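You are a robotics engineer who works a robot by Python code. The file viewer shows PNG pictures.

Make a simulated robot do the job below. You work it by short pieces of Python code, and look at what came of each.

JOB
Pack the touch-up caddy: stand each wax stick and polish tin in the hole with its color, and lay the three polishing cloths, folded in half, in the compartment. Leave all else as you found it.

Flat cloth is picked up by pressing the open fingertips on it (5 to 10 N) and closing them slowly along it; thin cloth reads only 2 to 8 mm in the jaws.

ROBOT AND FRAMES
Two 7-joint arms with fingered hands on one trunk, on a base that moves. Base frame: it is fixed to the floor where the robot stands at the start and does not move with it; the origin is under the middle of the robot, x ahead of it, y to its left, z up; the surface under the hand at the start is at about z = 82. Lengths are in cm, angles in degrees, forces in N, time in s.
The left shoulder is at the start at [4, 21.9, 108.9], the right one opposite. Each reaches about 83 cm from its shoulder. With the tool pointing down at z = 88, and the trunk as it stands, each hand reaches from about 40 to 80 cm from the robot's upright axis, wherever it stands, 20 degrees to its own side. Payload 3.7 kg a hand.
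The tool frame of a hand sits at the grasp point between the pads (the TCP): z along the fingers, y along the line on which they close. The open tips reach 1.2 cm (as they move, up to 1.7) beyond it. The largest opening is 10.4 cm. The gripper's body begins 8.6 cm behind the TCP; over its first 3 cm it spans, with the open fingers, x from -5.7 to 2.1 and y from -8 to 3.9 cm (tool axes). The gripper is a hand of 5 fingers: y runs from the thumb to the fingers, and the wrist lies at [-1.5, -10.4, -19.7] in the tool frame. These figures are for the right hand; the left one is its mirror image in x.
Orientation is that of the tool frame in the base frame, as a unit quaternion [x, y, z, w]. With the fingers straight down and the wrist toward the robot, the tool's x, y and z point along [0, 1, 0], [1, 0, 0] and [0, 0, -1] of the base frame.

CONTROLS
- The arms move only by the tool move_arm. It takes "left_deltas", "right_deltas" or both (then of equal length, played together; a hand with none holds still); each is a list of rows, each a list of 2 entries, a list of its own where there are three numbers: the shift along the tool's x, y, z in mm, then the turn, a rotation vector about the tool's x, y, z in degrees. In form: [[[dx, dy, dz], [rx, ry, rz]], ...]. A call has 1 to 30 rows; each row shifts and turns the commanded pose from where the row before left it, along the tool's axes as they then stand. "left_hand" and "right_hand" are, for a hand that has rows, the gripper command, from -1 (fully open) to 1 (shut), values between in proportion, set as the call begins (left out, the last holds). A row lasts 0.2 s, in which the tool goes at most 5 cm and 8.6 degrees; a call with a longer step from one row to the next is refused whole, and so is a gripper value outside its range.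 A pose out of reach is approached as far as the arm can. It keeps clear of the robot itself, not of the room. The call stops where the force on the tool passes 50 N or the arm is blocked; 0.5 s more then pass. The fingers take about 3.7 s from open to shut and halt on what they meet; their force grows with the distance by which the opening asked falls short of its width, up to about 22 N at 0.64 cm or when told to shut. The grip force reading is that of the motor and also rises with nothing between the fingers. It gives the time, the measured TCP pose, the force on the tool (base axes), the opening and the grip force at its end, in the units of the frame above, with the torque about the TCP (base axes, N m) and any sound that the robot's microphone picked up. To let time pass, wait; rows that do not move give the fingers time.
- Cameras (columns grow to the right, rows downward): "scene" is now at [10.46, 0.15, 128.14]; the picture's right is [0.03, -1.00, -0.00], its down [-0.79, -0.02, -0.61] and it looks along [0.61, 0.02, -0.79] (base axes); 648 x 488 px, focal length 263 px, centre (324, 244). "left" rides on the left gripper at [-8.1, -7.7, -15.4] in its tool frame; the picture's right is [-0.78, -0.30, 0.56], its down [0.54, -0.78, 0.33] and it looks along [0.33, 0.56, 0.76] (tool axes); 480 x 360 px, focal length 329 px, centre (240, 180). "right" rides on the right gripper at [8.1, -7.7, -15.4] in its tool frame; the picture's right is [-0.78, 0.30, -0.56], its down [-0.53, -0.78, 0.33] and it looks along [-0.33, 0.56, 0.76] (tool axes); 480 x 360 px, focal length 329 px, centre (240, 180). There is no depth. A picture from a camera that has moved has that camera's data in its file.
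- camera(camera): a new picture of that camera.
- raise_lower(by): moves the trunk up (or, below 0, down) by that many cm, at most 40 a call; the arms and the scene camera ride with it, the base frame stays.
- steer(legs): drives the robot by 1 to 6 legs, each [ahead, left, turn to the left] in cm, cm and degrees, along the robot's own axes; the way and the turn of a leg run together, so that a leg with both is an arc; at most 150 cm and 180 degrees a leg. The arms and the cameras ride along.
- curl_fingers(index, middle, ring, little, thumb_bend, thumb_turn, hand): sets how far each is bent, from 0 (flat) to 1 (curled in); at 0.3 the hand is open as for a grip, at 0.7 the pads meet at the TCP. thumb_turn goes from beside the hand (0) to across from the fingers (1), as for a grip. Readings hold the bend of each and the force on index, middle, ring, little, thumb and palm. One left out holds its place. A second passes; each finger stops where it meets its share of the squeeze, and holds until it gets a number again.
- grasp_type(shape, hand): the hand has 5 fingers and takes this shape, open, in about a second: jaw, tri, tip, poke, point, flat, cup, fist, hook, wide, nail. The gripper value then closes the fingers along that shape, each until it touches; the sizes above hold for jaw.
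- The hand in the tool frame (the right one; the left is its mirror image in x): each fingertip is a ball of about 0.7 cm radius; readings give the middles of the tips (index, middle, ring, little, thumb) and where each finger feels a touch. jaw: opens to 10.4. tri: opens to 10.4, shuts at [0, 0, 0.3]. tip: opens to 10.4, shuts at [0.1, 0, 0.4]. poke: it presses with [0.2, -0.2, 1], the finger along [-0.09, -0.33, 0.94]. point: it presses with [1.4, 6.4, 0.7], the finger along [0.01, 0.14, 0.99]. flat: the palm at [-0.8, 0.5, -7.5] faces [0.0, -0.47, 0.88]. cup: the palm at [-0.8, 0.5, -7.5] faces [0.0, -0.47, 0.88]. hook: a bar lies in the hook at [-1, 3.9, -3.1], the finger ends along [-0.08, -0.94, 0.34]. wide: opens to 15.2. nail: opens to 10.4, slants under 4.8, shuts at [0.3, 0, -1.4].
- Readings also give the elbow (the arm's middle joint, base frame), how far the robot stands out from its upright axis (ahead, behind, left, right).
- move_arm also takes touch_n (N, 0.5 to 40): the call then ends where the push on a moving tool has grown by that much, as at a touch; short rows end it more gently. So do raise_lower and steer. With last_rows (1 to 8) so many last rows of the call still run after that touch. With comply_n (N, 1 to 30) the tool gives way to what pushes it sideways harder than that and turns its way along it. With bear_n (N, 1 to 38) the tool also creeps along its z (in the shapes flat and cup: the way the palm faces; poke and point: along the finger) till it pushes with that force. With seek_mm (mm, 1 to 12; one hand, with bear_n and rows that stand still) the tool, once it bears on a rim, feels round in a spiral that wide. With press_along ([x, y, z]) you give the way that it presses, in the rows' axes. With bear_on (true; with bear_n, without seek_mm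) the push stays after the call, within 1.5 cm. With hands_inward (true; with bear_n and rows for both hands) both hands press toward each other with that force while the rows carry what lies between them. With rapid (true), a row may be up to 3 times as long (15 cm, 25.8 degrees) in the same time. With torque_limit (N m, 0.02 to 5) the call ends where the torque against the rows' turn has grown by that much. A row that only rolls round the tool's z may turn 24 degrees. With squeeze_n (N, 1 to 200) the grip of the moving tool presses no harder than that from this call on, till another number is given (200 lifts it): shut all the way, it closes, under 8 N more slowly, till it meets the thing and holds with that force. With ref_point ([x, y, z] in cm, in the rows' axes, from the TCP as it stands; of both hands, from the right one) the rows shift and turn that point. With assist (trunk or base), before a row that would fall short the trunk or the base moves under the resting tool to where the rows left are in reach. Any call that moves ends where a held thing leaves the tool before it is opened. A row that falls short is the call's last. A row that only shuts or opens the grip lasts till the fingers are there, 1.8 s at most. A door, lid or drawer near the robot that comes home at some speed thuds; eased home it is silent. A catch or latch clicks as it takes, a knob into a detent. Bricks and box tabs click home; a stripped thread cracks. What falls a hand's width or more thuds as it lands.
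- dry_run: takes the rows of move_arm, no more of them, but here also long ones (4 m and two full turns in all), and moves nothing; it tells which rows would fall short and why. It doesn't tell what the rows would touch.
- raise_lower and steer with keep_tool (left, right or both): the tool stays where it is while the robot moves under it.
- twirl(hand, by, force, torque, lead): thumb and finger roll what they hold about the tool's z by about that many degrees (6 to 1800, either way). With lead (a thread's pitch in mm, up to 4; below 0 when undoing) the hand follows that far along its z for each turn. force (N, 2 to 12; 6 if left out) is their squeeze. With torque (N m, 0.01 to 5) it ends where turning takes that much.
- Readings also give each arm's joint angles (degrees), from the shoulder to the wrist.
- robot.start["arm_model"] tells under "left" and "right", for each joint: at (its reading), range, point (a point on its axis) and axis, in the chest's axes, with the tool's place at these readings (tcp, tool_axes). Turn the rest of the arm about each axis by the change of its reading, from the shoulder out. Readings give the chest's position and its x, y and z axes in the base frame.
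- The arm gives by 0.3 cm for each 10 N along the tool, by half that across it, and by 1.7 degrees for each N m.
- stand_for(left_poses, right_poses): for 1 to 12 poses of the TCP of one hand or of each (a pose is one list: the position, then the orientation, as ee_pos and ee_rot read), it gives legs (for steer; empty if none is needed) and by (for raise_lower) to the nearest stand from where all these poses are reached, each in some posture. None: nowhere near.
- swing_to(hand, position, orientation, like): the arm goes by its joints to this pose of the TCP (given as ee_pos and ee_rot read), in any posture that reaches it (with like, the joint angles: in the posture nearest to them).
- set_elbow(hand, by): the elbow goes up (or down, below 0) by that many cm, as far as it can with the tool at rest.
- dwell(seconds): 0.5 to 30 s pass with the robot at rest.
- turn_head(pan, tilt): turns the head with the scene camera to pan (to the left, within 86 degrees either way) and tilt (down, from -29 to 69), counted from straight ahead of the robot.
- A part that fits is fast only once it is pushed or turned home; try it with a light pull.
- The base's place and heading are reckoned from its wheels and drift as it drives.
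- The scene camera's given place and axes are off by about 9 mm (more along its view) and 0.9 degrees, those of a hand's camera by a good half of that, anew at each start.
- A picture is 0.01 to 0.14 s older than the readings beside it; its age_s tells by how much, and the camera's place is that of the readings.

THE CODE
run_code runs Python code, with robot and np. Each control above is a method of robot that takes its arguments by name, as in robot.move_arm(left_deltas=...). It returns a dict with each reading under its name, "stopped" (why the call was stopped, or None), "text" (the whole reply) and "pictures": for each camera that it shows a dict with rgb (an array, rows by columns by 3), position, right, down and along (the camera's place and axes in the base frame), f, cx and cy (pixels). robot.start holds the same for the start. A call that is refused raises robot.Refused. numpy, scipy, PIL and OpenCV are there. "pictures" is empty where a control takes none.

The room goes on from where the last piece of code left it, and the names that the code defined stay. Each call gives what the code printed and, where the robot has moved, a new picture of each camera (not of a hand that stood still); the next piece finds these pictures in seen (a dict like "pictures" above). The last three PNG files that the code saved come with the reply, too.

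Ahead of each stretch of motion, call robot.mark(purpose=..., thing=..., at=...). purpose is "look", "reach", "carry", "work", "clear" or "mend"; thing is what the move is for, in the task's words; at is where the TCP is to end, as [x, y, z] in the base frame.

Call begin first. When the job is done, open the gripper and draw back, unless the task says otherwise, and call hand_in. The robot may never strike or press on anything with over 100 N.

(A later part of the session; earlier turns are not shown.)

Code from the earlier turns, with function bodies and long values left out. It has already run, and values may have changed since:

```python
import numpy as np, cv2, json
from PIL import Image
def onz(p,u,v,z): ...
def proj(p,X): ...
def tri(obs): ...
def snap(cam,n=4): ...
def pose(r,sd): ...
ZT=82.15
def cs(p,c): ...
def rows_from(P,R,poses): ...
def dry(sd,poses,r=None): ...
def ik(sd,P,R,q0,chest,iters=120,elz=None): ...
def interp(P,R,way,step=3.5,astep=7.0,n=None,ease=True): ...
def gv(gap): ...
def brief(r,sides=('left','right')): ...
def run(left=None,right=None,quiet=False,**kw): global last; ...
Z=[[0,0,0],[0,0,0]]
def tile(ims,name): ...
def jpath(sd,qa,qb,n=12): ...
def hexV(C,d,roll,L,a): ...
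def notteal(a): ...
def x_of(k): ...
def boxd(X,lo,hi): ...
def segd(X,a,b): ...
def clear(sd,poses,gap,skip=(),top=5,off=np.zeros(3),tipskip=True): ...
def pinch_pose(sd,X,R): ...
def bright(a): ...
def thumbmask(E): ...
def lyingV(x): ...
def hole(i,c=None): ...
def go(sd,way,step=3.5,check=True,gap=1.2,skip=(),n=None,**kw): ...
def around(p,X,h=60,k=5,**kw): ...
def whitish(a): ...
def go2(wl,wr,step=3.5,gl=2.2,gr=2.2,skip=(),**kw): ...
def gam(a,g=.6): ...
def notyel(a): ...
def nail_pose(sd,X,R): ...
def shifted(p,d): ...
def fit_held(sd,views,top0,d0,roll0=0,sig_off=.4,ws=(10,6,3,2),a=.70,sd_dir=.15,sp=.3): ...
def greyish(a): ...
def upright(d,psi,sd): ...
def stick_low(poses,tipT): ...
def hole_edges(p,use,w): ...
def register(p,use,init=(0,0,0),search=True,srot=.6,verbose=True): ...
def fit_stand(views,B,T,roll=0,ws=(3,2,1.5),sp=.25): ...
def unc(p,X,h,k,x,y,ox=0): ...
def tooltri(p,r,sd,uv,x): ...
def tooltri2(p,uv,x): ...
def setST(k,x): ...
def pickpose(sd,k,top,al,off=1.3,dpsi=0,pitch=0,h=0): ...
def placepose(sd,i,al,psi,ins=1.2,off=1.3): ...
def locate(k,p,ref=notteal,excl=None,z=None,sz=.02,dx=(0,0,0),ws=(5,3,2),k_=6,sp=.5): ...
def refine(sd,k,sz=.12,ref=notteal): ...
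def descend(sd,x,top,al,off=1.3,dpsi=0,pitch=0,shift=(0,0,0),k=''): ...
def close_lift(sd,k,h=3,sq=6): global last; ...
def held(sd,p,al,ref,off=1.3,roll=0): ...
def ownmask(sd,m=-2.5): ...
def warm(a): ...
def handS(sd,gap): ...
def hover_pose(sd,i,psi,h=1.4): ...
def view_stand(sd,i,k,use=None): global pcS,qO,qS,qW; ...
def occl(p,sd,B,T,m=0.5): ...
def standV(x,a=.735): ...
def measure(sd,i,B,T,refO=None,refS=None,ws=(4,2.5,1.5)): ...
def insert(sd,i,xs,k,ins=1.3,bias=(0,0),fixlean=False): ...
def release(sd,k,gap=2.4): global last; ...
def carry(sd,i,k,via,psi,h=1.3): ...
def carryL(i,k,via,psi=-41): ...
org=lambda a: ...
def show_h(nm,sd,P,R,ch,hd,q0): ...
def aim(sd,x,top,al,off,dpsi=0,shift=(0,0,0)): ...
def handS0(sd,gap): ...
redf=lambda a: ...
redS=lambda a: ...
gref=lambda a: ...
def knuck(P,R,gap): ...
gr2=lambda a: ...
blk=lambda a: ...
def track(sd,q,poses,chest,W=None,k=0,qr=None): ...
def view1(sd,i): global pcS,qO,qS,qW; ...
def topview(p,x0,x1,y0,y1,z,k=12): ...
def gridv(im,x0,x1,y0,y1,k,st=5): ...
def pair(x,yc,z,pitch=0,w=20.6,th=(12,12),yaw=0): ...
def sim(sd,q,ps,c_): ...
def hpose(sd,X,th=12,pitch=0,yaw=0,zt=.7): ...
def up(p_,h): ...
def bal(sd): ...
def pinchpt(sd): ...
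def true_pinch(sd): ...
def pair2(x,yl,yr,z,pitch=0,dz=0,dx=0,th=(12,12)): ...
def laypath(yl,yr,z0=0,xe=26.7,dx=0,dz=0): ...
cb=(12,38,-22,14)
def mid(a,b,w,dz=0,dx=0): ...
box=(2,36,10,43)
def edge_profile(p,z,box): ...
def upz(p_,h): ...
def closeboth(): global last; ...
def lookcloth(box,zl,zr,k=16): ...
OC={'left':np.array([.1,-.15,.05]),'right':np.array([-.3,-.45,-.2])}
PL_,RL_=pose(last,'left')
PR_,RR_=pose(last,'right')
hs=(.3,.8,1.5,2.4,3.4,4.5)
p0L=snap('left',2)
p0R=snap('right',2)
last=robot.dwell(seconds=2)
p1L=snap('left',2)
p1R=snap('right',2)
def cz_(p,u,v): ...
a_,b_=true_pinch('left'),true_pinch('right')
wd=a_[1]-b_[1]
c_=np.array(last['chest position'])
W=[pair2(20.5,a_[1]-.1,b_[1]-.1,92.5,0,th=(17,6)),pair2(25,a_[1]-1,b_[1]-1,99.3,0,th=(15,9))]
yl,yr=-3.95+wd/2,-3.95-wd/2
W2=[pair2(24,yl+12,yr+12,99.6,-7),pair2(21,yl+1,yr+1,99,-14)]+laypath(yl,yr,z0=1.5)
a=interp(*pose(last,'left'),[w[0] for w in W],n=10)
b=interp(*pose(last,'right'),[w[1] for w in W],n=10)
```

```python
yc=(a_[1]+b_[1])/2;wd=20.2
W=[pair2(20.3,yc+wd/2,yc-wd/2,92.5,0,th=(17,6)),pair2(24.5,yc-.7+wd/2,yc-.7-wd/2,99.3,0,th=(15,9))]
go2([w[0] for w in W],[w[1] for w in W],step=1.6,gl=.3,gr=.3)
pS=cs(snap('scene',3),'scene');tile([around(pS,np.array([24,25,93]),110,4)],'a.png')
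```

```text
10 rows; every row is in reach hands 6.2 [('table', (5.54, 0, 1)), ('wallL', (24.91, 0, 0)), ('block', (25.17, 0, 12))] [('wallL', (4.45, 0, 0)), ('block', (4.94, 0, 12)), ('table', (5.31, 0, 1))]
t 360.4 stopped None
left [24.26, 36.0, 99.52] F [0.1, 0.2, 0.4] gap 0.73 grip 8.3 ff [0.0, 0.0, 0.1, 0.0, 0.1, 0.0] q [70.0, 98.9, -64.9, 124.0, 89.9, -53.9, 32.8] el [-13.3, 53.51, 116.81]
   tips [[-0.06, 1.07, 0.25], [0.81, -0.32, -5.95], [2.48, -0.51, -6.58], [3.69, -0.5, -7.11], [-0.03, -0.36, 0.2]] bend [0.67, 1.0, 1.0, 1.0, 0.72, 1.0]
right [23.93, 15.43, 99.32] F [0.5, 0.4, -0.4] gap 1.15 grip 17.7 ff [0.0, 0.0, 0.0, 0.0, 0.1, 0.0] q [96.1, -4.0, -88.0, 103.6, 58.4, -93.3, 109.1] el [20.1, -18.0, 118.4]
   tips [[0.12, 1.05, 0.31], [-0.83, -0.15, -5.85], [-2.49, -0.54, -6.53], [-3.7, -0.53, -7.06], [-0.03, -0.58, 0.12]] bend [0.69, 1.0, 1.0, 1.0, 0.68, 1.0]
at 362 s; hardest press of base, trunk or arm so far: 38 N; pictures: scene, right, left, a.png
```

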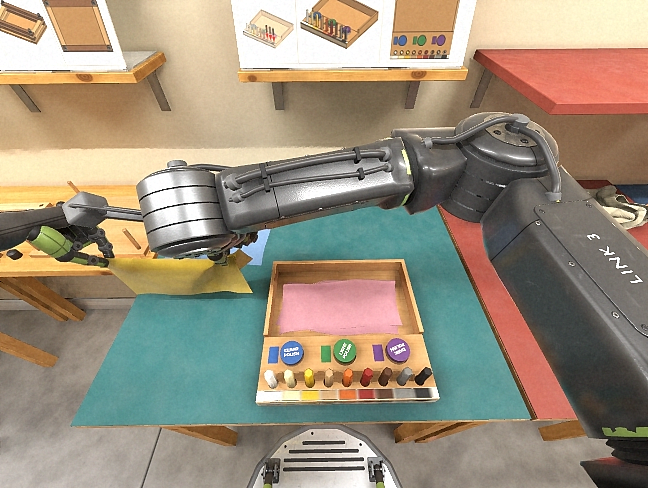

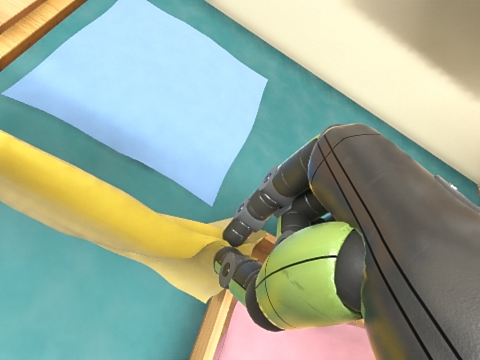

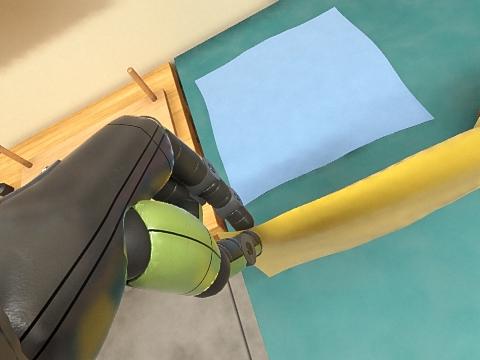

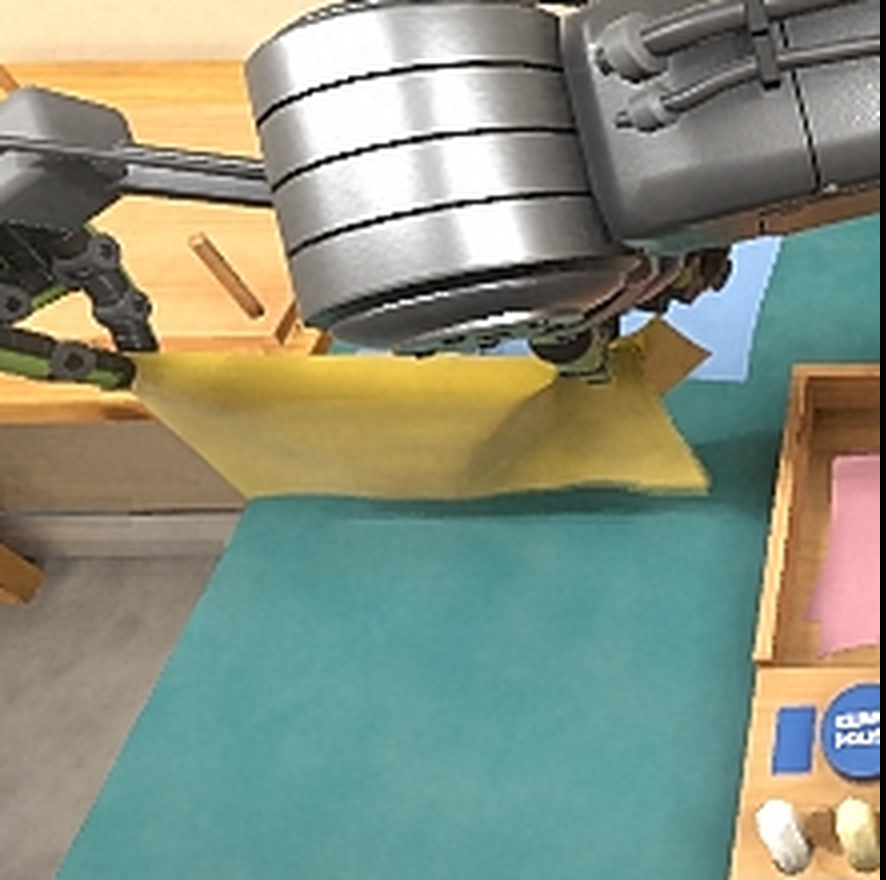

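```python
pL=cs(snap('left',3),'left');pR=cs(snap('right',3),'right');pS=cs(snap('scene',5),'scene')
a=cv2.resize(pR['rgb'][160:340,110:330],None,fx=4,fy=4,interpolation=cv2.INTER_CUBIC);b=cv2.resize(pS['rgb'][225:305,190:280],None,fx=9,fy=9,interpolation=cv2.INTER_CUBIC)
Image.fromarray(np.hstack([a,b])).save('a.png')
for uv in((252,264),(240,250),(252,293)):
    print(uv,[onz(pS,*uv,z).round(1).tolist() for z in(86,90,94,97)])
print(tri([(pS,252.5,293.5),(pR,206,303)]))
```

```text
(252, 264) [[32.9, 15.7, 86.0], [29.8, 14.4, 90.0], [26.8, 13.1, 94.0], [24.5, 12.1, 97.0]]
(240, 250) [[37.1, 19.2, 86.0], [33.7, 17.6, 90.0], [30.3, 16.0, 94.0], [27.7, 14.8, 97.0]]
(252, 293) [[25.3, 14.5, 86.0], [22.9, 13.3, 90.0], [20.5, 12.0, 94.0], [18.7, 11.1, 97.0]]
(array([22.86, 13.16, 89.96]), [array([ 0.1, -0.1]), array([-0.2,  0.2])])
at 362 s; hardest press of base, trunk or arm so far: 38 N; pictures: a.png
```

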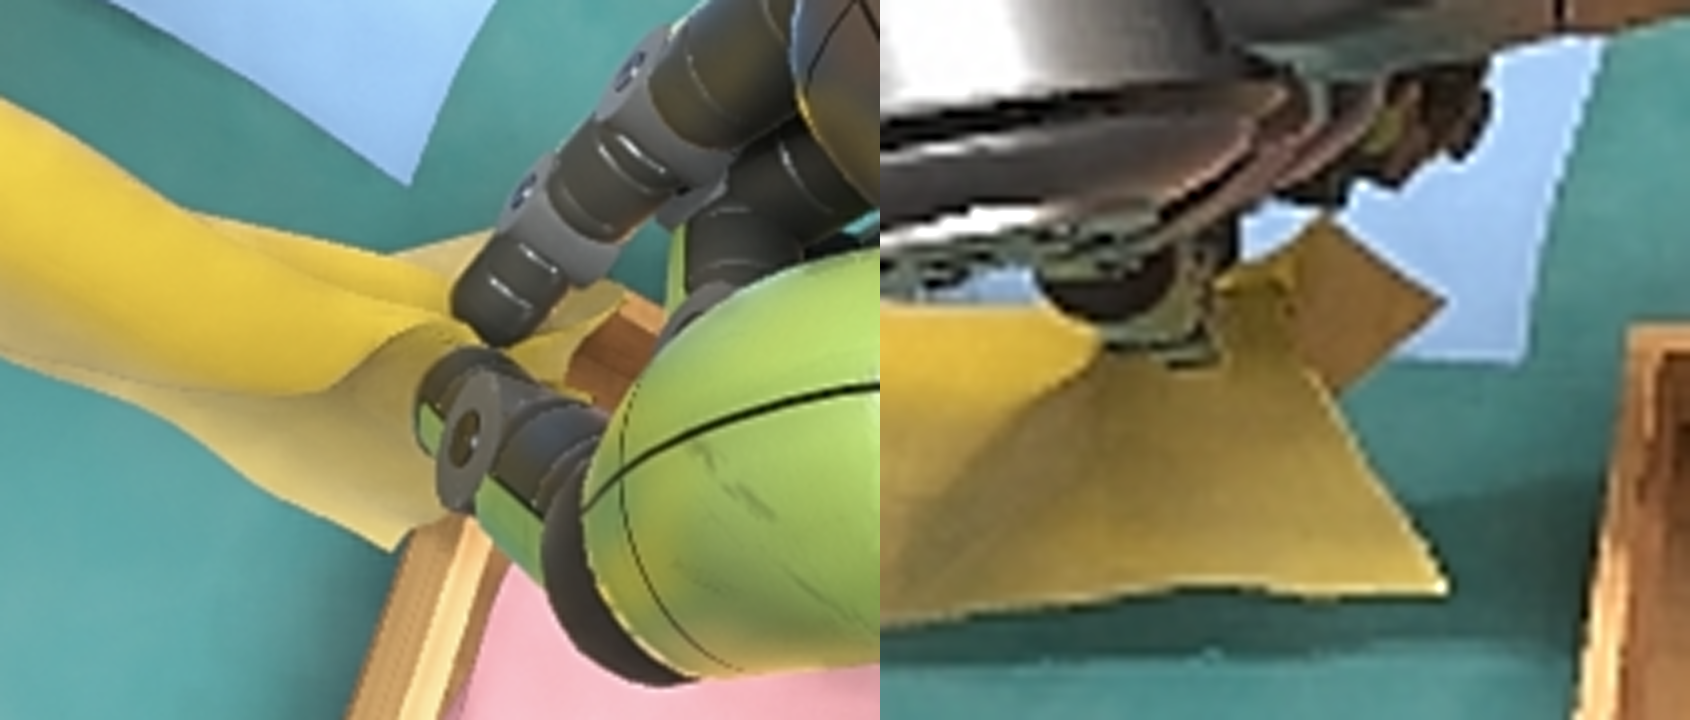

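```python
OC={'left':np.array([.4,-.05,.1]),'right':np.array([-.35,-.35,-.22])}
yl,yr=-3.95+wd/2,-3.95-wd/2;c_=np.array(last['chest position'])
W2=[pair2(23,yl+14,yr+14,99.5,-10),pair2(19.5,yl+2.5,yr+2.5,98.6,-20),pair2(17.8,yl,yr,97,-24)]
for i,sd in enumerate(('left','right')):
    ps=interp(*pose(last,sd),[w[i] for w in W2],n=40);q=sim(sd,last[sd+'_joint angles'],ps,c_)
robot.mark(purpose="carry",thing="yellow polishing cloth",at=list(pair2(28.5,yl,yr,87,-26)[1][0]))
go2([w[0] for w in W2],[w[1] for w in W2],step=2.2,gl=.3,gr=.3)
pL=cs(snap('left',2),'left');pR=cs(snap('right',2),'right');pS=cs(snap('scene',3),'scene');tile([around(pS,np.array([19,-4,91]),110,4)],'a.png')
```

```text
left margin [89 50 77 11 75 19 77] elbow z 111.0 116.0 end q [ 79  37 -70 130  79 -96  95] el [ 15.  40. 111.]
   right margin [74 21 59  8 79 22 63] elbow z 115.0 118.0 end q [ 87  59 -78 136  85 -85  83] el [  7. -48. 115.]
17 rows; every row is in reach hands 6.3 [('table', (8.3, 0, 0)), ('up_cream', (9.95, 16, 12)), ('up_white', (10.12, 16, 12))] [('table', (8.3, 0, 0)), ('up_gray', (9.26, 16, 12)), ('up_black', (9.34, 16, 12))]
t 366.6 stopped None
left [18.05, 6.24, 97.37] F [0.3, 0.2, 0.0] gap 0.73 grip 8.4 ff [0.0, 0.1, 0.1, 0.0, 0.1, 0.0] q [79.5, 38.4, -69.6, 131.2, 78.6, -96.6, 95.5] el [14.99, 39.91, 111.0]
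   tips [[-0.06, 1.07, 0.25], [0.81, -0.32, -5.95], [2.48, -0.51, -6.58], [3.69, -0.5, -7.11], [-0.03, -0.36, 0.2]] bend [0.67, 1.0, 1.0, 1.0, 0.72, 1.0]
right [17.4, -14.61, 97.17] F [0.8, 0.5, -0.6] gap 1.06 grip 18.0 ff [0.1, 0.1, 0.0, 0.1, 0.0, 0.0] q [87.5, 57.8, -78.0, 135.4, 85.0, -85.6, 83.2] el [7.11, -47.9, 114.69]
   tips [[0.12, 1.05, 0.31], [-0.83, -0.15, -5.85], [-2.49, -0.54, -6.53], [-3.7, -0.53, -7.06], [0.01, -0.51, 0.07]] bend [0.69, 1.0, 1.0, 1.0, 0.69, 1.0]
at 367 s; hardest press of base, trunk or arm so far: 38 N; pictures: scene, right, left, a.png
```

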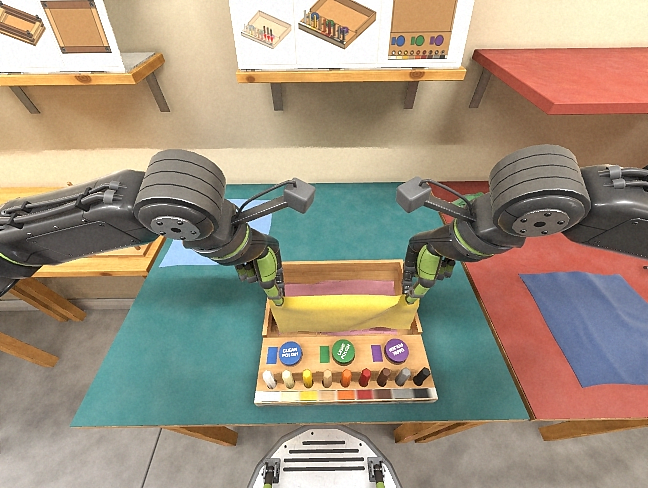

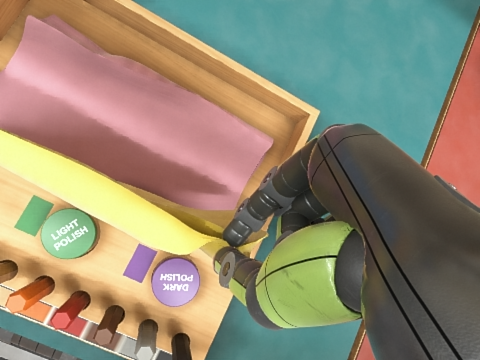

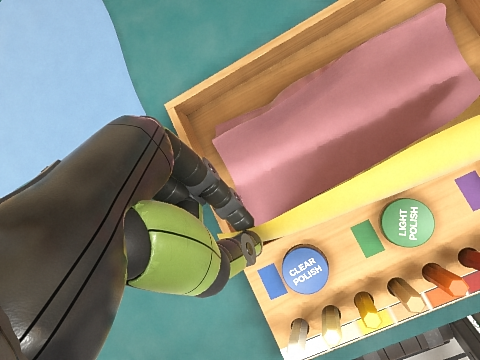

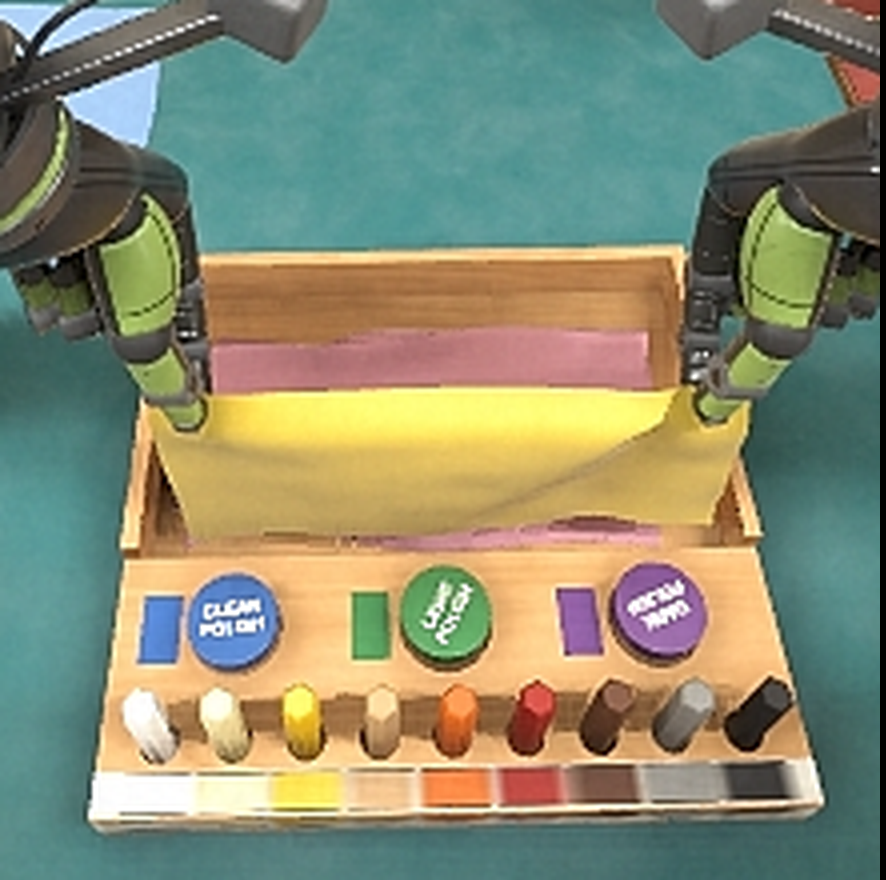

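```python
W3=[pair2(x,yl,yr,z,pt,dz,dx) for x,z,pt,dz,dx in((17.9,94.3,-24,1.2,0),(19.6,91.8,-24,1.2,.3),(23.3,88.9,-25,.9,.7),(28.0,86.7,-26,.5,1.1))]
print(clear('left',[W3[-1][0]],4,(),2,off=OC['left']),clear('right',[W3[-1][1]],4,(),2,off=OC['right']))
go2([w[0] for w in W3],[w[1] for w in W3],step=1.7,gl=.3,gr=.3)
pS=cs(snap('scene',3),'scene');Image.fromarray(gridv(topview(pS,*cb,83.6,24),*cb,24)).save('a.png')
```

```text
[('wallF', (0.6, 0, 2)), ('wallL', (2.63, 0, 37))] [('wallF', (1.0, 0, 4)), ('wallR', (2.03, 0, 37))]
11 rows; every row is in reach hands 6.4 [('wallF', (1.25, 10, 4)), ('wallL', (2.74, 10, 37)), ('table', (4.12, 10, 1))] [('wallF', (1.46, 10, 6)), ('wallR', (1.79, 10, 37)), ('table', (3.23, 10, 1))]
t 370.0 stopped None
left [28.67, 6.19, 87.37] F [-0.1, 0.5, 0.1] gap 0.73 grip 8.3 ff [0.0, 0.0, 0.1, 0.1, 0.0, 0.1] q [71.0, 35.1, -76.9, 106.2, 68.0, -82.9, 75.5] el [14.98, 38.28, 106.62]
   tips [[-0.06, 1.07, 0.25], [0.81, -0.32, -5.95], [2.48, -0.51, -6.58], [3.69, -0.5, -7.11], [-0.03, -0.36, 0.2]] bend [0.67, 1.0, 1.0, 1.0, 0.72, 1.0]
right [26.99, -14.41, 86.49] F [0.5, 0.2, -0.5] gap 1.06 grip 17.6 ff [0.0, 0.1, 0.0, 0.0, 0.0, 0.0] q [76.6, 49.4, -86.2, 112.1, 73.2, -73.2, 69.4] el [10.19, -44.91, 109.99]
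   tips [[0.12, 1.05, 0.31], [-0.83, -0.15, -5.85], [-2.49, -0.54, -6.53], [-3.7, -0.53, -7.06], [0.01, -0.51, 0.07]] bend [0.69, 1.0, 1.0, 1.0, 0.69, 1.0]
at 370 s; hardest press of base, trunk or arm so far: 38 N; pictures: scene, right, left, a.png
```

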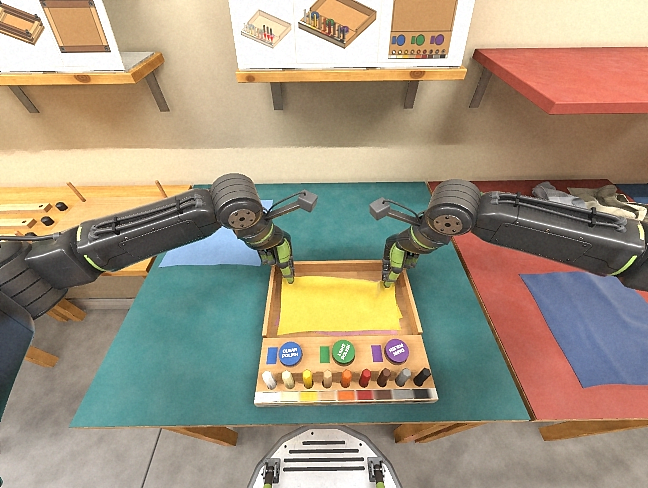

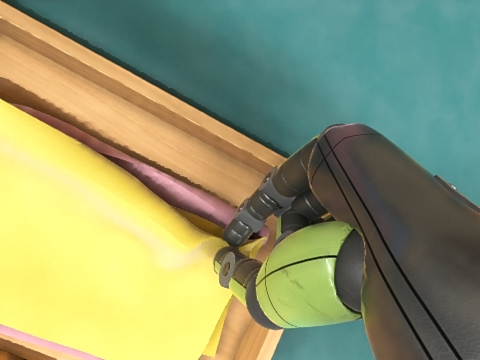

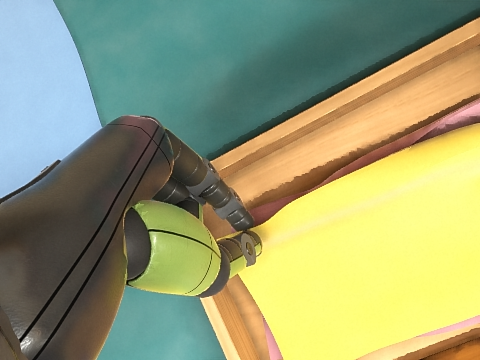

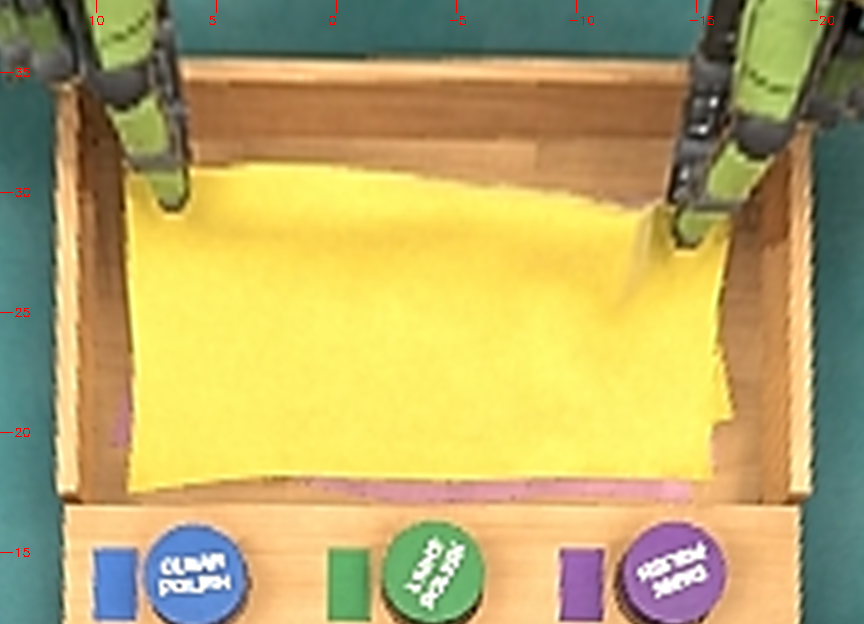

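```python
m=pair2(28.35,yl,yr,86.9,-26,.3,.5);e=pair2(28.75,yl,yr,87.1,-26,.1,0)
print(clear('left',[e[0]],4,(),1,off=OC['left']),clear('right',[e[1]],4,(),1,off=OC['right']))
run([m[0],e[0]],[m[1],e[1]],quiet=True)
Ws=[pair2(x,yl,yr,z,-26) for x,z in((28.75,87.15),(28.75,87.2),(28.75,87.3),(28.8,87.5),(29,87.9),(29.4,88.5),(30,89.4),(30.7,90.6),(31.4,92))]
print(clear('left',[w[0] for w in Ws[3:]],4.5,(),1,off=OC['left']),clear('right',[w[1] for w in Ws[3:]],4.5,(),1,off=OC['right']))
robot.mark(purpose="clear",thing="yellow polishing cloth",at=list(Ws[-1][1][0]))
run([w[0] for w in Ws],[w[1] for w in Ws],left_hand=gv(4.5),right_hand=gv(4.5))
pS=cs(snap('scene',4),'scene');Image.fromarray(gridv(topview(pS,*cb,83.6,24),*cb,24)).save('a.png')
pL=cs(snap('left',3),'left');pR=cs(snap('right',3),'right')
Image.fromarray(np.hstack([cv2.resize(pL['rgb'][100:,220:],None,fx=3.3,fy=3.3,interpolation=cv2.INTER_CUBIC),cv2.resize(pR['rgb'][100:,:260],None,fx=3.3,fy=3.3,interpolation=cv2.INTER_CUBIC)])).save('b.png')
```

```text
[('wallF', (0.6, 0, 2))] [('wallF', (0.41, 0, 2))]
[('wallF', (0.61, 0, 1))] [('wallF', (0.49, 0, 1))]
t 373.3 stopped None
left [31.51, 6.12, 92.49] F [0.1, 0.4, 0.2] gap 4.59 grip 0.1 ff [0.0, 0.1, 0.0, 0.1, 0.0, 0.1] q [76.5, 32.5, -73.4, 100.2, 73.5, -87.5, 71.0] el [16.41, 36.97, 109.12]
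   tips [[0.06, 3.04, 0.36], [0.9, -0.41, -4.63], [2.49, -0.66, -5.52], [3.6, -0.87, -6.22], [0.01, -3.06, 0.33]] bend [0.52, 0.93, 0.95, 0.96, 0.51, 1.0]
right [30.97, -14.48, 92.07] F [0.7, 0.5, -0.6] gap 4.54 grip 0.1 ff [0.1, 0.0, 0.0, 0.1, 0.0, 0.0] q [82.5, 45.3, -82.0, 103.5, 80.8, -79.8, 64.0] el [12.21, -43.29, 112.19]
   tips [[-0.03, 3.05, 0.48], [-0.9, -0.4, -4.72], [-2.5, -0.74, -5.59], [-3.74, -0.69, -6.16], [0.09, -3.1, 0.38]] bend [0.52, 0.93, 0.95, 0.96, 0.53, 1.0]
at 373 s; hardest press of base, trunk or arm so far: 38 N; pictures: scene, right, left, a.png, b.png
```

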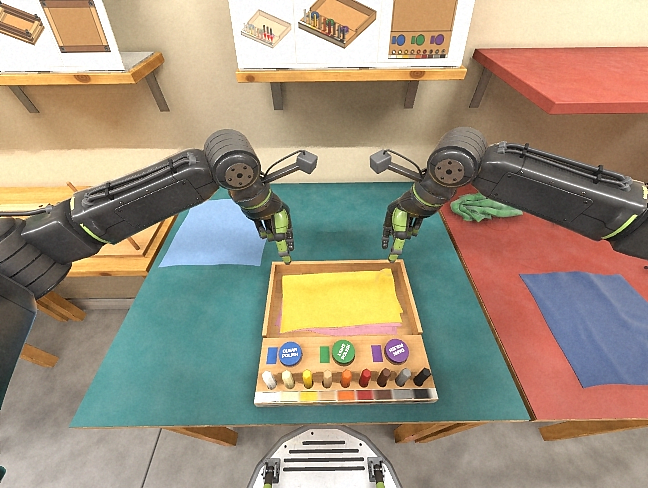

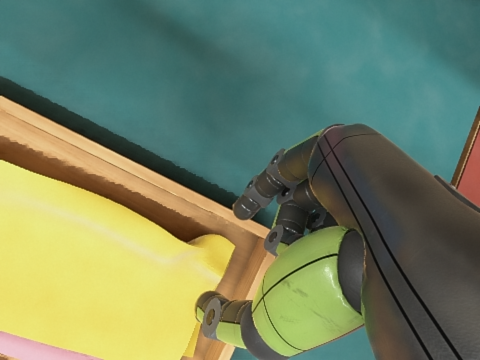

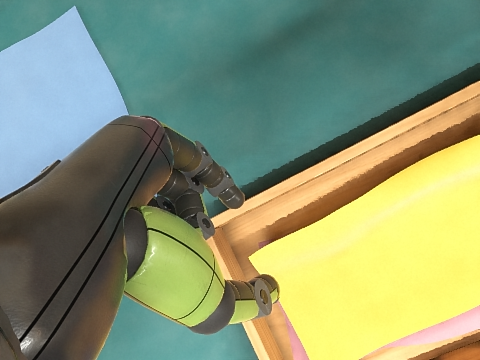

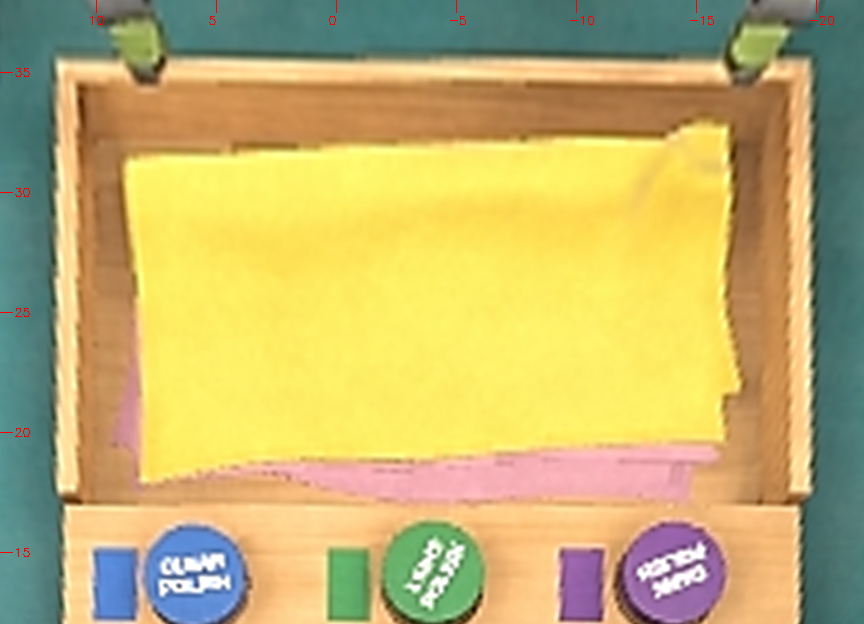

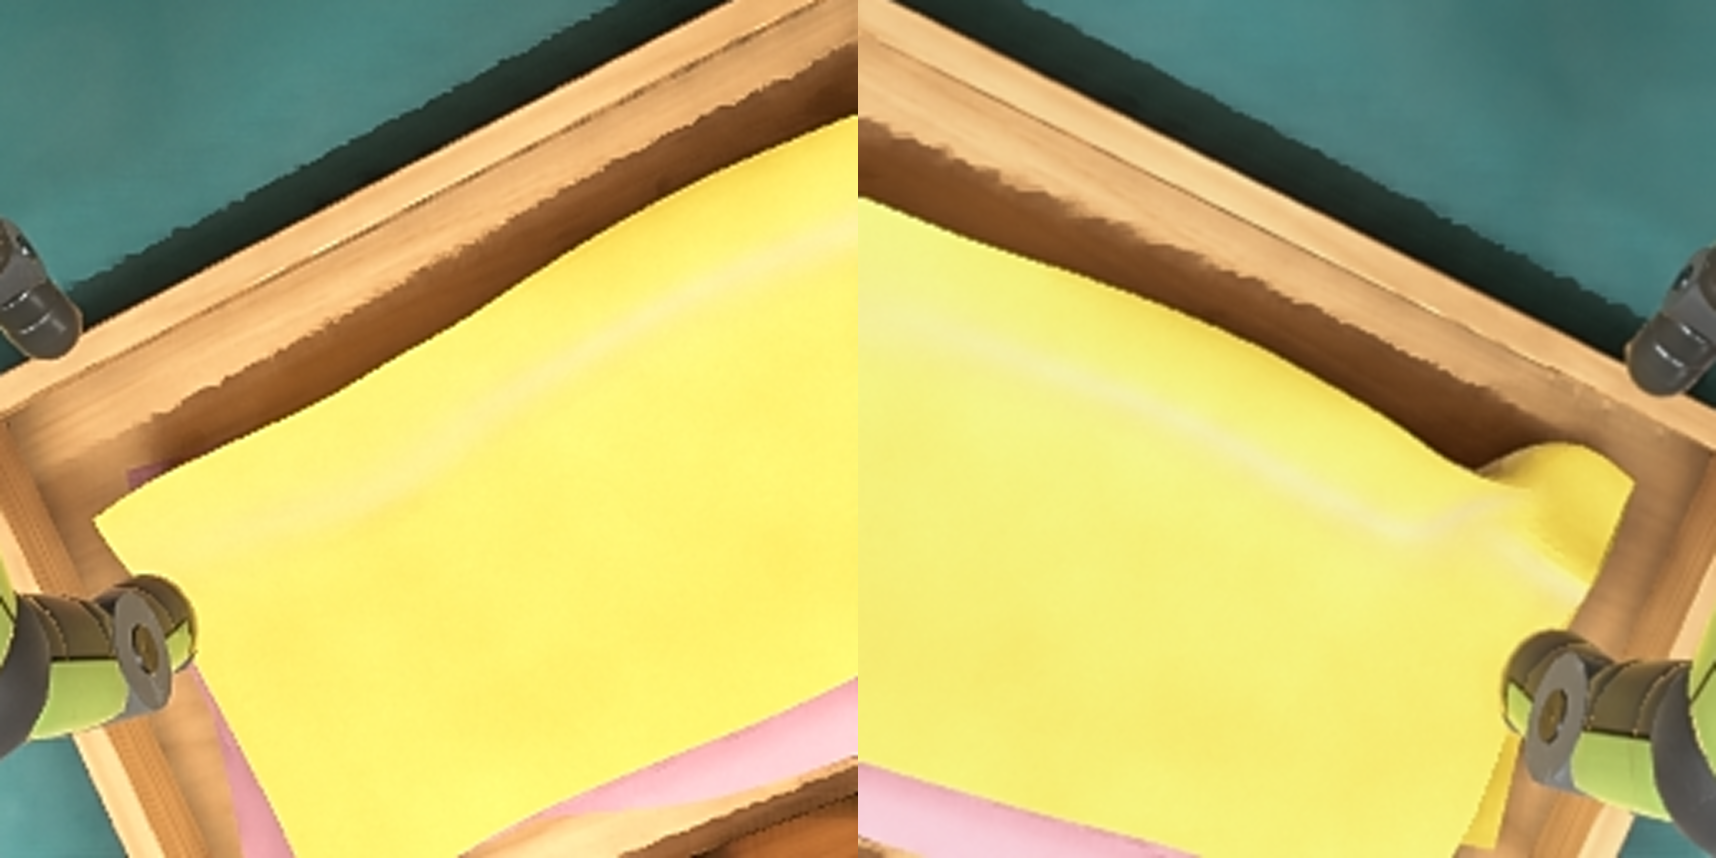

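```python
def fromtop(X,Y,z): return proj(pS,[cb[1]-Y/24,cb[3]-X/24,z])
print('left fold corner',tri([(pL,220+93/3.3,100+519/3.3),(pS,*fromtop(124,157,83.6))]))
print('right fold corner',tri([(pR,(1634-858)/3.3,100+484/3.3),(pS,*fromtop(728,124,83.6))]))
print('right lower free corner',tri([(pR,(1495-858)/3.3,100+846/3.3),(pS,*fromtop(741,391,83.6))]))
# the fold's outline in the middle: seen from the scene and from both hands
for nm,p,uv in(('L',pL,(220+850/3.3,100+115/3.3)),('L',pL,(220+600/3.3,100+230/3.3)),('R',pR,(2/3.3,100+197/3.3)),('R',pR,((1200-858)/3.3,100+320/3.3))):
    print(nm,[ (onz(p,*uv,z).round(1).tolist(),onz(pS,*proj(pS,onz(p,*uv,z)),83.6).round(1).tolist()[0]) for z in(84,85,86,87)])
```

```text
left fold corner (array([29.88,  8.3 , 85.84]), [array([-1.4,  0.5]), array([0.5, 0.1])])
right fold corner (array([ 30.83, -15.66,  86.42]), [array([-2.5, -1.4]), array([ 1. , -0.1])])
right lower free corner (array([ 21.69, -17.06,  83.67]), [array([-2.2, -1.3]), array([ 1. , -0.1])])
L [([30.6, -10.9, 84.0], 30.8), ([30.6, -10.5, 85.0], 31.6), ([30.7, -10.0, 86.0], 32.4), ([30.7, -9.6, 87.0], 33.2)]
L [([30.7, -5.2, 84.0], 31.0), ([30.7, -5.0, 85.0], 31.7), ([30.8, -4.7, 86.0], 32.5), ([30.8, -4.5, 87.0], 33.3)]
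R [([29.2, 1.5, 84.0], 29.5), ([29.3, 1.1, 85.0], 30.3), ([29.4, 0.7, 86.0], 31.1), ([29.5, 0.2, 87.0], 31.9)]
R [([29.9, -5.7, 84.0], 30.2), ([30.0, -5.9, 85.0], 30.9), ([30.0, -6.0, 86.0], 31.7), ([30.1, -6.2, 87.0], 32.5)]
at 373 s; hardest press of base, trunk or arm so far: 38 N; pictures: none, as the robot has not moved
```

```python
c_=np.array(last['chest position']);print(c_)
pS0=pS
for thl,thr in((12,12),(6,20)):
    for dx in(0,3):
        print('th',thl,thr,'dx',dx)
        for sd in('left','right'):
            G_=hpose(sd,[48.4-dx,36.8,83.2] if sd=='left' else [47.5-dx,15.8,82.7],th=thl if sd=='left' else thr,zt=.33)
            ps=interp(*pose(last,sd),[upz(G_,7),G_],n=30);q=sim(sd,last[sd+'_joint angles'],ps,c_)
            if dx==0:
                ps=interp(*pose(last,sd),[upz(G_,7),G_]);print('     ',dry(sd,ps)['text'][:200].split('\n')[0])
for bx in(-18,-20,-22):
    for pt in(5,12):
        o=[]
        for i,sd in enumerate(('left','right')):
            e=pair2(19.8,yl,yr,87.3,pt)[i];q,er,ea,p_=ik(sd,*e,last[sd+'_joint angles'],np.array([bx,-.1,115]),elz=110);o.append(f"{er:.1f} {np.round(q).astype(int)}")
        print(bx,pt,o,clear('right',[e],3,(),2,off=OC['right']))
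```

```text
[-14.72  -0.08 114.94]
th 12 12 dx 0
   left margin [ 94  56  74  45  85  28 104] elbow z 106.0 110.0 end q [ 63  50 -65  62  79 -47  10] el [  9.  45. 106.]
      every row is in reach
   right margin [ 86   8  53  35  84  36 101] elbow z 108.0 112.0 end q [ 76 -15 -94  37  52 -51  70] el [ 18. -12. 108.]
      right hand would fall short: row 9, 10, 11, 12, 13, 14 (row 9: the arm would meet the other arm; short by 0.6 cm and 1.0 degrees; the last pose is in reach with the trunk moved by -20.0 cm; with assis
th 12 12 dx 3
   left margin [ 94  57  74  45  85  28 104] elbow z 106.0 110.0 end q [ 60  56 -66  72  77 -45  16] el [  6.  47. 106.]
   right margin [86 13 52 42 84 36 92] elbow z 108.0 112.0 end q [ 76 -10 -95  51  48 -56  80] el [ 19. -14. 108.]
th 6 20 dx 0
   left margin [ 94  56  74  45  90  28 104] elbow z 106.0 110.0 end q [ 65  50 -69  65  71 -47  17] el [  9.  45. 106.]
      every row is in reach
   right margin [87 14 56 42 84 36 97] elbow z 107.0 112.0 end q [ 74  -9 -91  44  50 -46  75] el [ 19. -15. 107.]
      right hand would fall short: row 11, 12, 13, 14 (row 11: the arm would meet the other arm; short by 0.6 cm and 2.0 degrees; the last pose is in reach with the trunk moved by -15.0 cm; with assist the 
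th 6 20 dx 3
   left margin [ 94  56  74  45  90  28 104] elbow z 107.0 110.0 end q [ 63  56 -70  75  69 -47  23] el [  7.  47. 107.]
   right margin [87 18 55 42 84 36 88] elbow z 106.0 112.0 end q [ 74  -5 -92  57  45 -51  84] el [ 19. -17. 106.]
-18 5 ['0.0 [  78   40 -102  137   26  -83  108]', '0.0 [ 70  61 -95 142  23 -72  96]'] [('tinpurple', (1.51, 0, 13)), ('block', (1.54, 0, 12))]
-18 12 ['0.0 [  77   39 -107  140   14  -86  112]', '0.5 [  68   61 -100  144    9  -73  101]'] [('tinpurple', (1.25, 0, 13)), ('block', (1.31, 0, 12))]
-20 5 ['0.0 [  78   40 -100  134   27  -80  106]', '0.0 [ 71  60 -94 139  26 -69  94]'] [('tinpurple', (1.51, 0, 13)), ('block', (1.54, 0, 12))]
-20 12 ['0.0 [  77   39 -105  136   16  -83  110]', '0.0 [ 70  60 -99 141  12 -70 100]'] [('tinpurple', (1.25, 0, 13)), ('block', (1.31, 0, 12))]
-22 5 ['0.0 [ 78  40 -98 130  29 -77 103]', '0.0 [ 72  59 -93 135  28 -67  92]'] [('tinpurple', (1.51, 0, 13)), ('block', (1.54, 0, 12))]
-22 12 ['0.0 [  77   40 -103  133   17  -79  108]', '0.0 [ 70  59 -98 137  15 -68  98]'] [('tinpurple', (1.25, 0, 13)), ('block', (1.31, 0, 12))]
at 373 s; hardest press of base, trunk or arm so far: 38 N; pictures: scene
```

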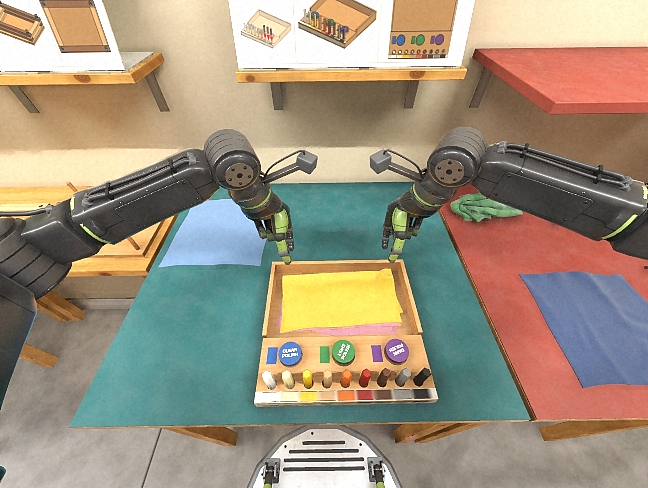

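```python
HL=hpose('left',[48.4,36.8,89],th=10,pitch=-.8,zt=.33);HR=hpose('right',[47.5,15.8,88.6],th=16,pitch=-.9,zt=.33)
wl=[mid(pose(last,'left'),HL,.55,1.5),HL];wr=[mid(pose(last,'right'),HR,.55,1.5),HR]
robot.mark(purpose="reach",thing="blue polishing cloth",at=list(HR[0]))
go2(wl,wr,gl=5.6,gr=5.6,left_hand=gv(5.7),right_hand=gv(5.7))
pS=cs(snap('scene',4),'scene');pL=cs(snap('left',2),'left');pR=cs(snap('right',2),'right')
k=16;box=(31,65,10,43)
tile([gridv(topview(p,*box,z,k),*box,k) for p,z in((pL,82.35),(pS0,ZT+.1),(pR,82.0))],'a.png')
```

```text
12 rows; every row is in reach hands 6.1 [('wallF', (4.42, 0, 0)), ('wallL', (5.03, 0, 0)), ('table', (6.77, 11, 1))] [('wallF', (3.81, 0, 0)), ('wallR', (6.2, 0, 0)), ('table', (6.37, 11, 1))]
t 376.7 stopped None
left [48.31, 36.98, 89.19] F [0.3, 0.4, 0.2] gap 5.63 grip 0.0 ff [0.0, 0.0, 0.0, 0.0, 0.0, 0.0] q [68.8, 52.9, -65.3, 67.5, 76.5, -54.6, 15.4] el [8.8, 45.91, 108.29]
   tips [[-0.01, 3.49, 0.46], [0.9, -0.41, -4.63], [2.49, -0.66, -5.52], [3.6, -0.87, -6.22], [-0.04, -3.75, 0.32]] bend [0.48, 0.93, 0.95, 0.96, 0.49, 1.0]
right [47.49, 15.87, 88.95] F [0.4, 0.2, -0.4] gap 5.49 grip 0.2 ff [0.1, 0.0, 0.1, 0.1, 0.0, 0.0] q [80.3, -10.1, -87.2, 46.8, 53.6, -56.1, 70.7] el [19.3, -14.7, 109.91]
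   tips [[0.08, 3.53, 0.37], [-0.9, -0.4, -4.72], [-2.5, -0.74, -5.59], [-3.74, -0.69, -6.16], [0.05, -3.65, 0.27]] bend [0.48, 0.93, 0.95, 0.96, 0.49, 1.0]
at 377 s; hardest press of base, trunk or arm so far: 38 N; pictures: scene, right, left, a.png
```

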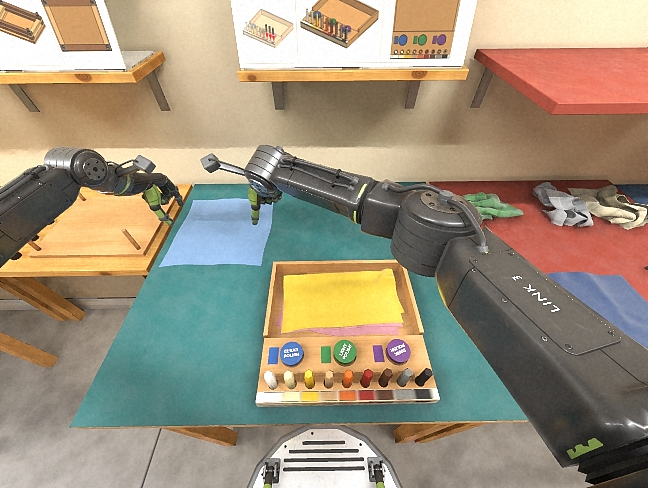

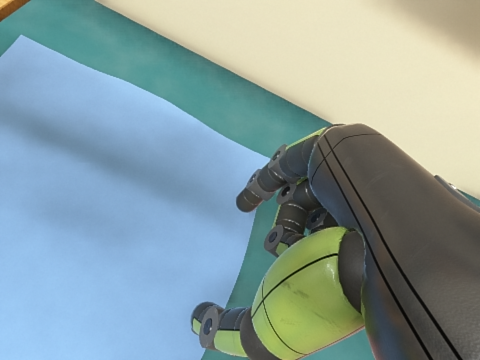

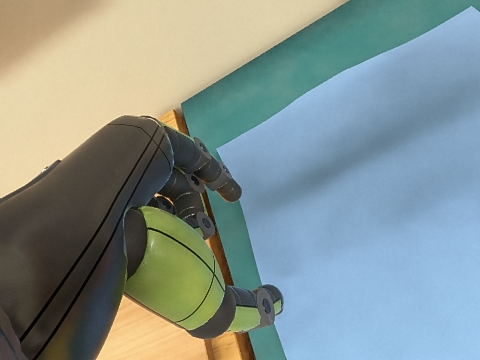

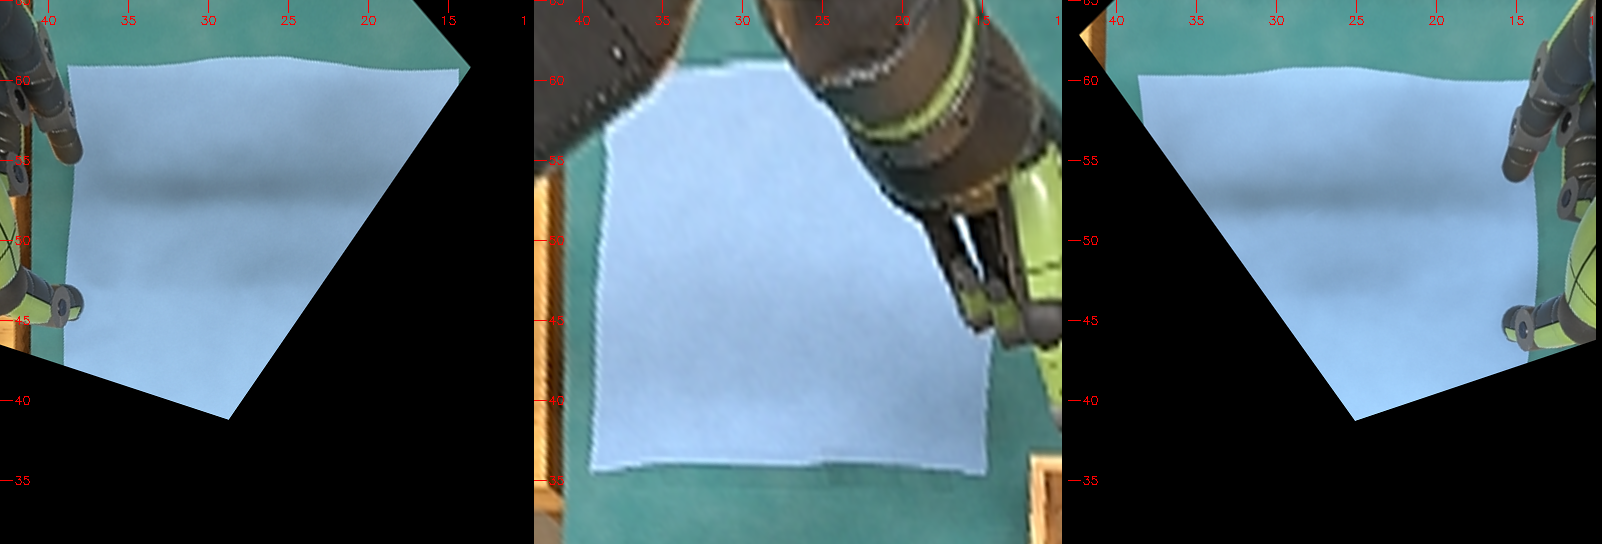

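```python
GLp=hpose('left',[48.3,36.7,83.15],th=10,pitch=-.9,zt=.33);GRp=hpose('right',[47.4,15.95,82.7],th=16,pitch=-.9,zt=.33)
hs=(4.6,3.1,1.8,1.0,.7)
run([upz(GLp,h) for h in hs],[upz(GRp,h) for h in hs],quiet=True)
robot.mark(purpose="work",thing="blue polishing cloth",at=list(GRp[0]))
r1=[[0,0,4],[0,0,0]]
last=robot.move_arm(left_deltas=[r1]+[Z]*5,right_deltas=[r1]+[Z]*5,bear_n=8);print(last['stopped']);bal('left');bal('right');print(last.get('left_touch'),last.get('right_touch'))
```

```text
None
left tau [-0.03, 0.25, -0.04] F [0.1, 2.3, 8.5] [0.0, 0.0, 0.1, 0.1, 0.1, 0.0] [48.39 36.76 83.58] [83.1 83.3] pitch -0.42
right tau [-0.05, -0.05, -0.03] F [-1.2, -2.2, 8.8] [0.1, 0.0, 0.0, 0.0, 3.0, 0.0] [47.4  15.88 83.09] [82.73 82.86] pitch -0.45
None [None, None, None, None, [-0.67, -3.98, 1.08]]
at 380 s; hardest press of base, trunk or arm so far: 38 N; pictures: scene, right, left
```

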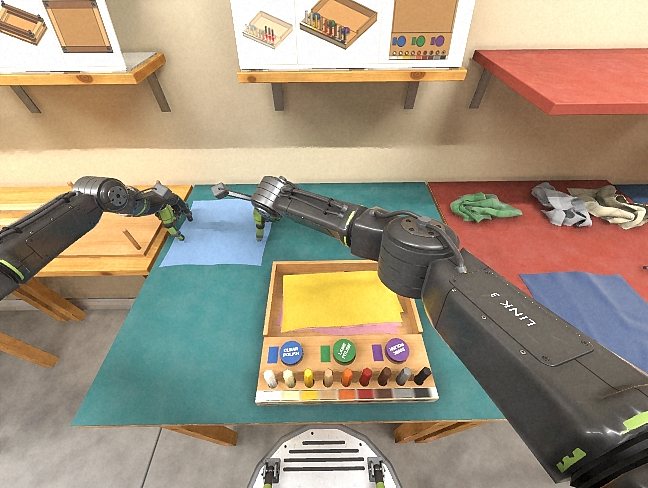

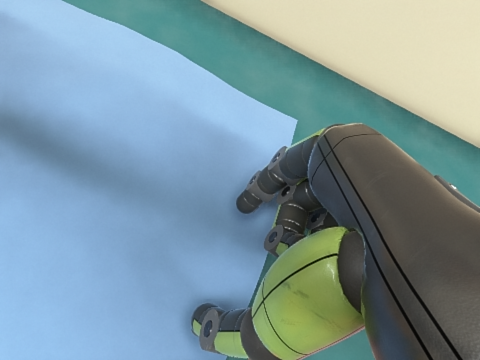

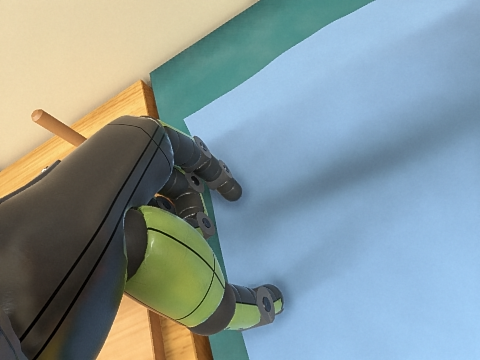

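```python
last=robot.move_arm(left_deltas=[[[0,0,0],[.8,0,0]],Z,Z],right_deltas=[Z]*3,bear_n=8);bal('left');bal('right')
if -.22<last['left_ft_torque'][1]<.08 and -.22<last['right_ft_torque'][1]<.08:
    closeboth();lookcloth(box,82.35,82.0)
```

```text
left tau [-0.03, -0.15, 0.0] F [-0.8, 1.6, 8.2] [0.1, 0.0, 0.1, 0.0, 0.0, 0.0] [48.4  36.75 83.61] [83.14 83.32] pitch -0.27
right tau [-0.03, -0.06, -0.03] F [-1.8, -1.5, 7.9] [0.0, 0.0, 0.0, 0.1, 2.6, 0.0] [47.36 15.87 83.09] [82.72 82.77] pitch -0.53
t 385.6 stopped None
left [48.37, 36.48, 83.45] F [-1.1, -0.5, 8.1] gap 0.84 grip 18.4 ff [0.0, 0.1, 0.0, 0.0, 0.1, 0.1] q [64.5, 49.4, -67.2, 61.8, 76.9, -48.4, 12.3] el [9.51, 44.61, 106.2]
   tips [[-0.11, 0.7, 0.2], [0.74, -0.16, -5.92], [2.46, -0.45, -6.67], [3.79, -0.66, -7.11], [-0.05, -0.79, 0.15]] bend [0.7, 1.0, 1.0, 1.0, 0.68, 1.0]
right [47.36, 16.09, 83.01] F [-0.5, 0.6, 9.5] gap 0.87 grip 17.8 ff [0.1, 0.0, 0.0, 0.0, 0.2, 0.0] q [73.9, -13.8, -88.2, 38.2, 50.2, -49.4, 69.1] el [18.0, -12.69, 106.71]
   tips [[0.13, 0.67, 0.21], [-0.92, -0.32, -5.92], [-2.54, -0.42, -6.61], [-3.69, -0.48, -7.14], [0.08, -0.86, 0.23]] bend [0.71, 1.0, 1.0, 1.0, 0.66, 1.0]
[[49.06 36.33 83.25]
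 [47.58 36.41 83.34]] [[48.03 16.28 82.83]
 [46.5  16.23 82.83]]
at 386 s; hardest press of base, trunk or arm so far: 38 N; pictures: scene, right, left, a.png, b.png
```

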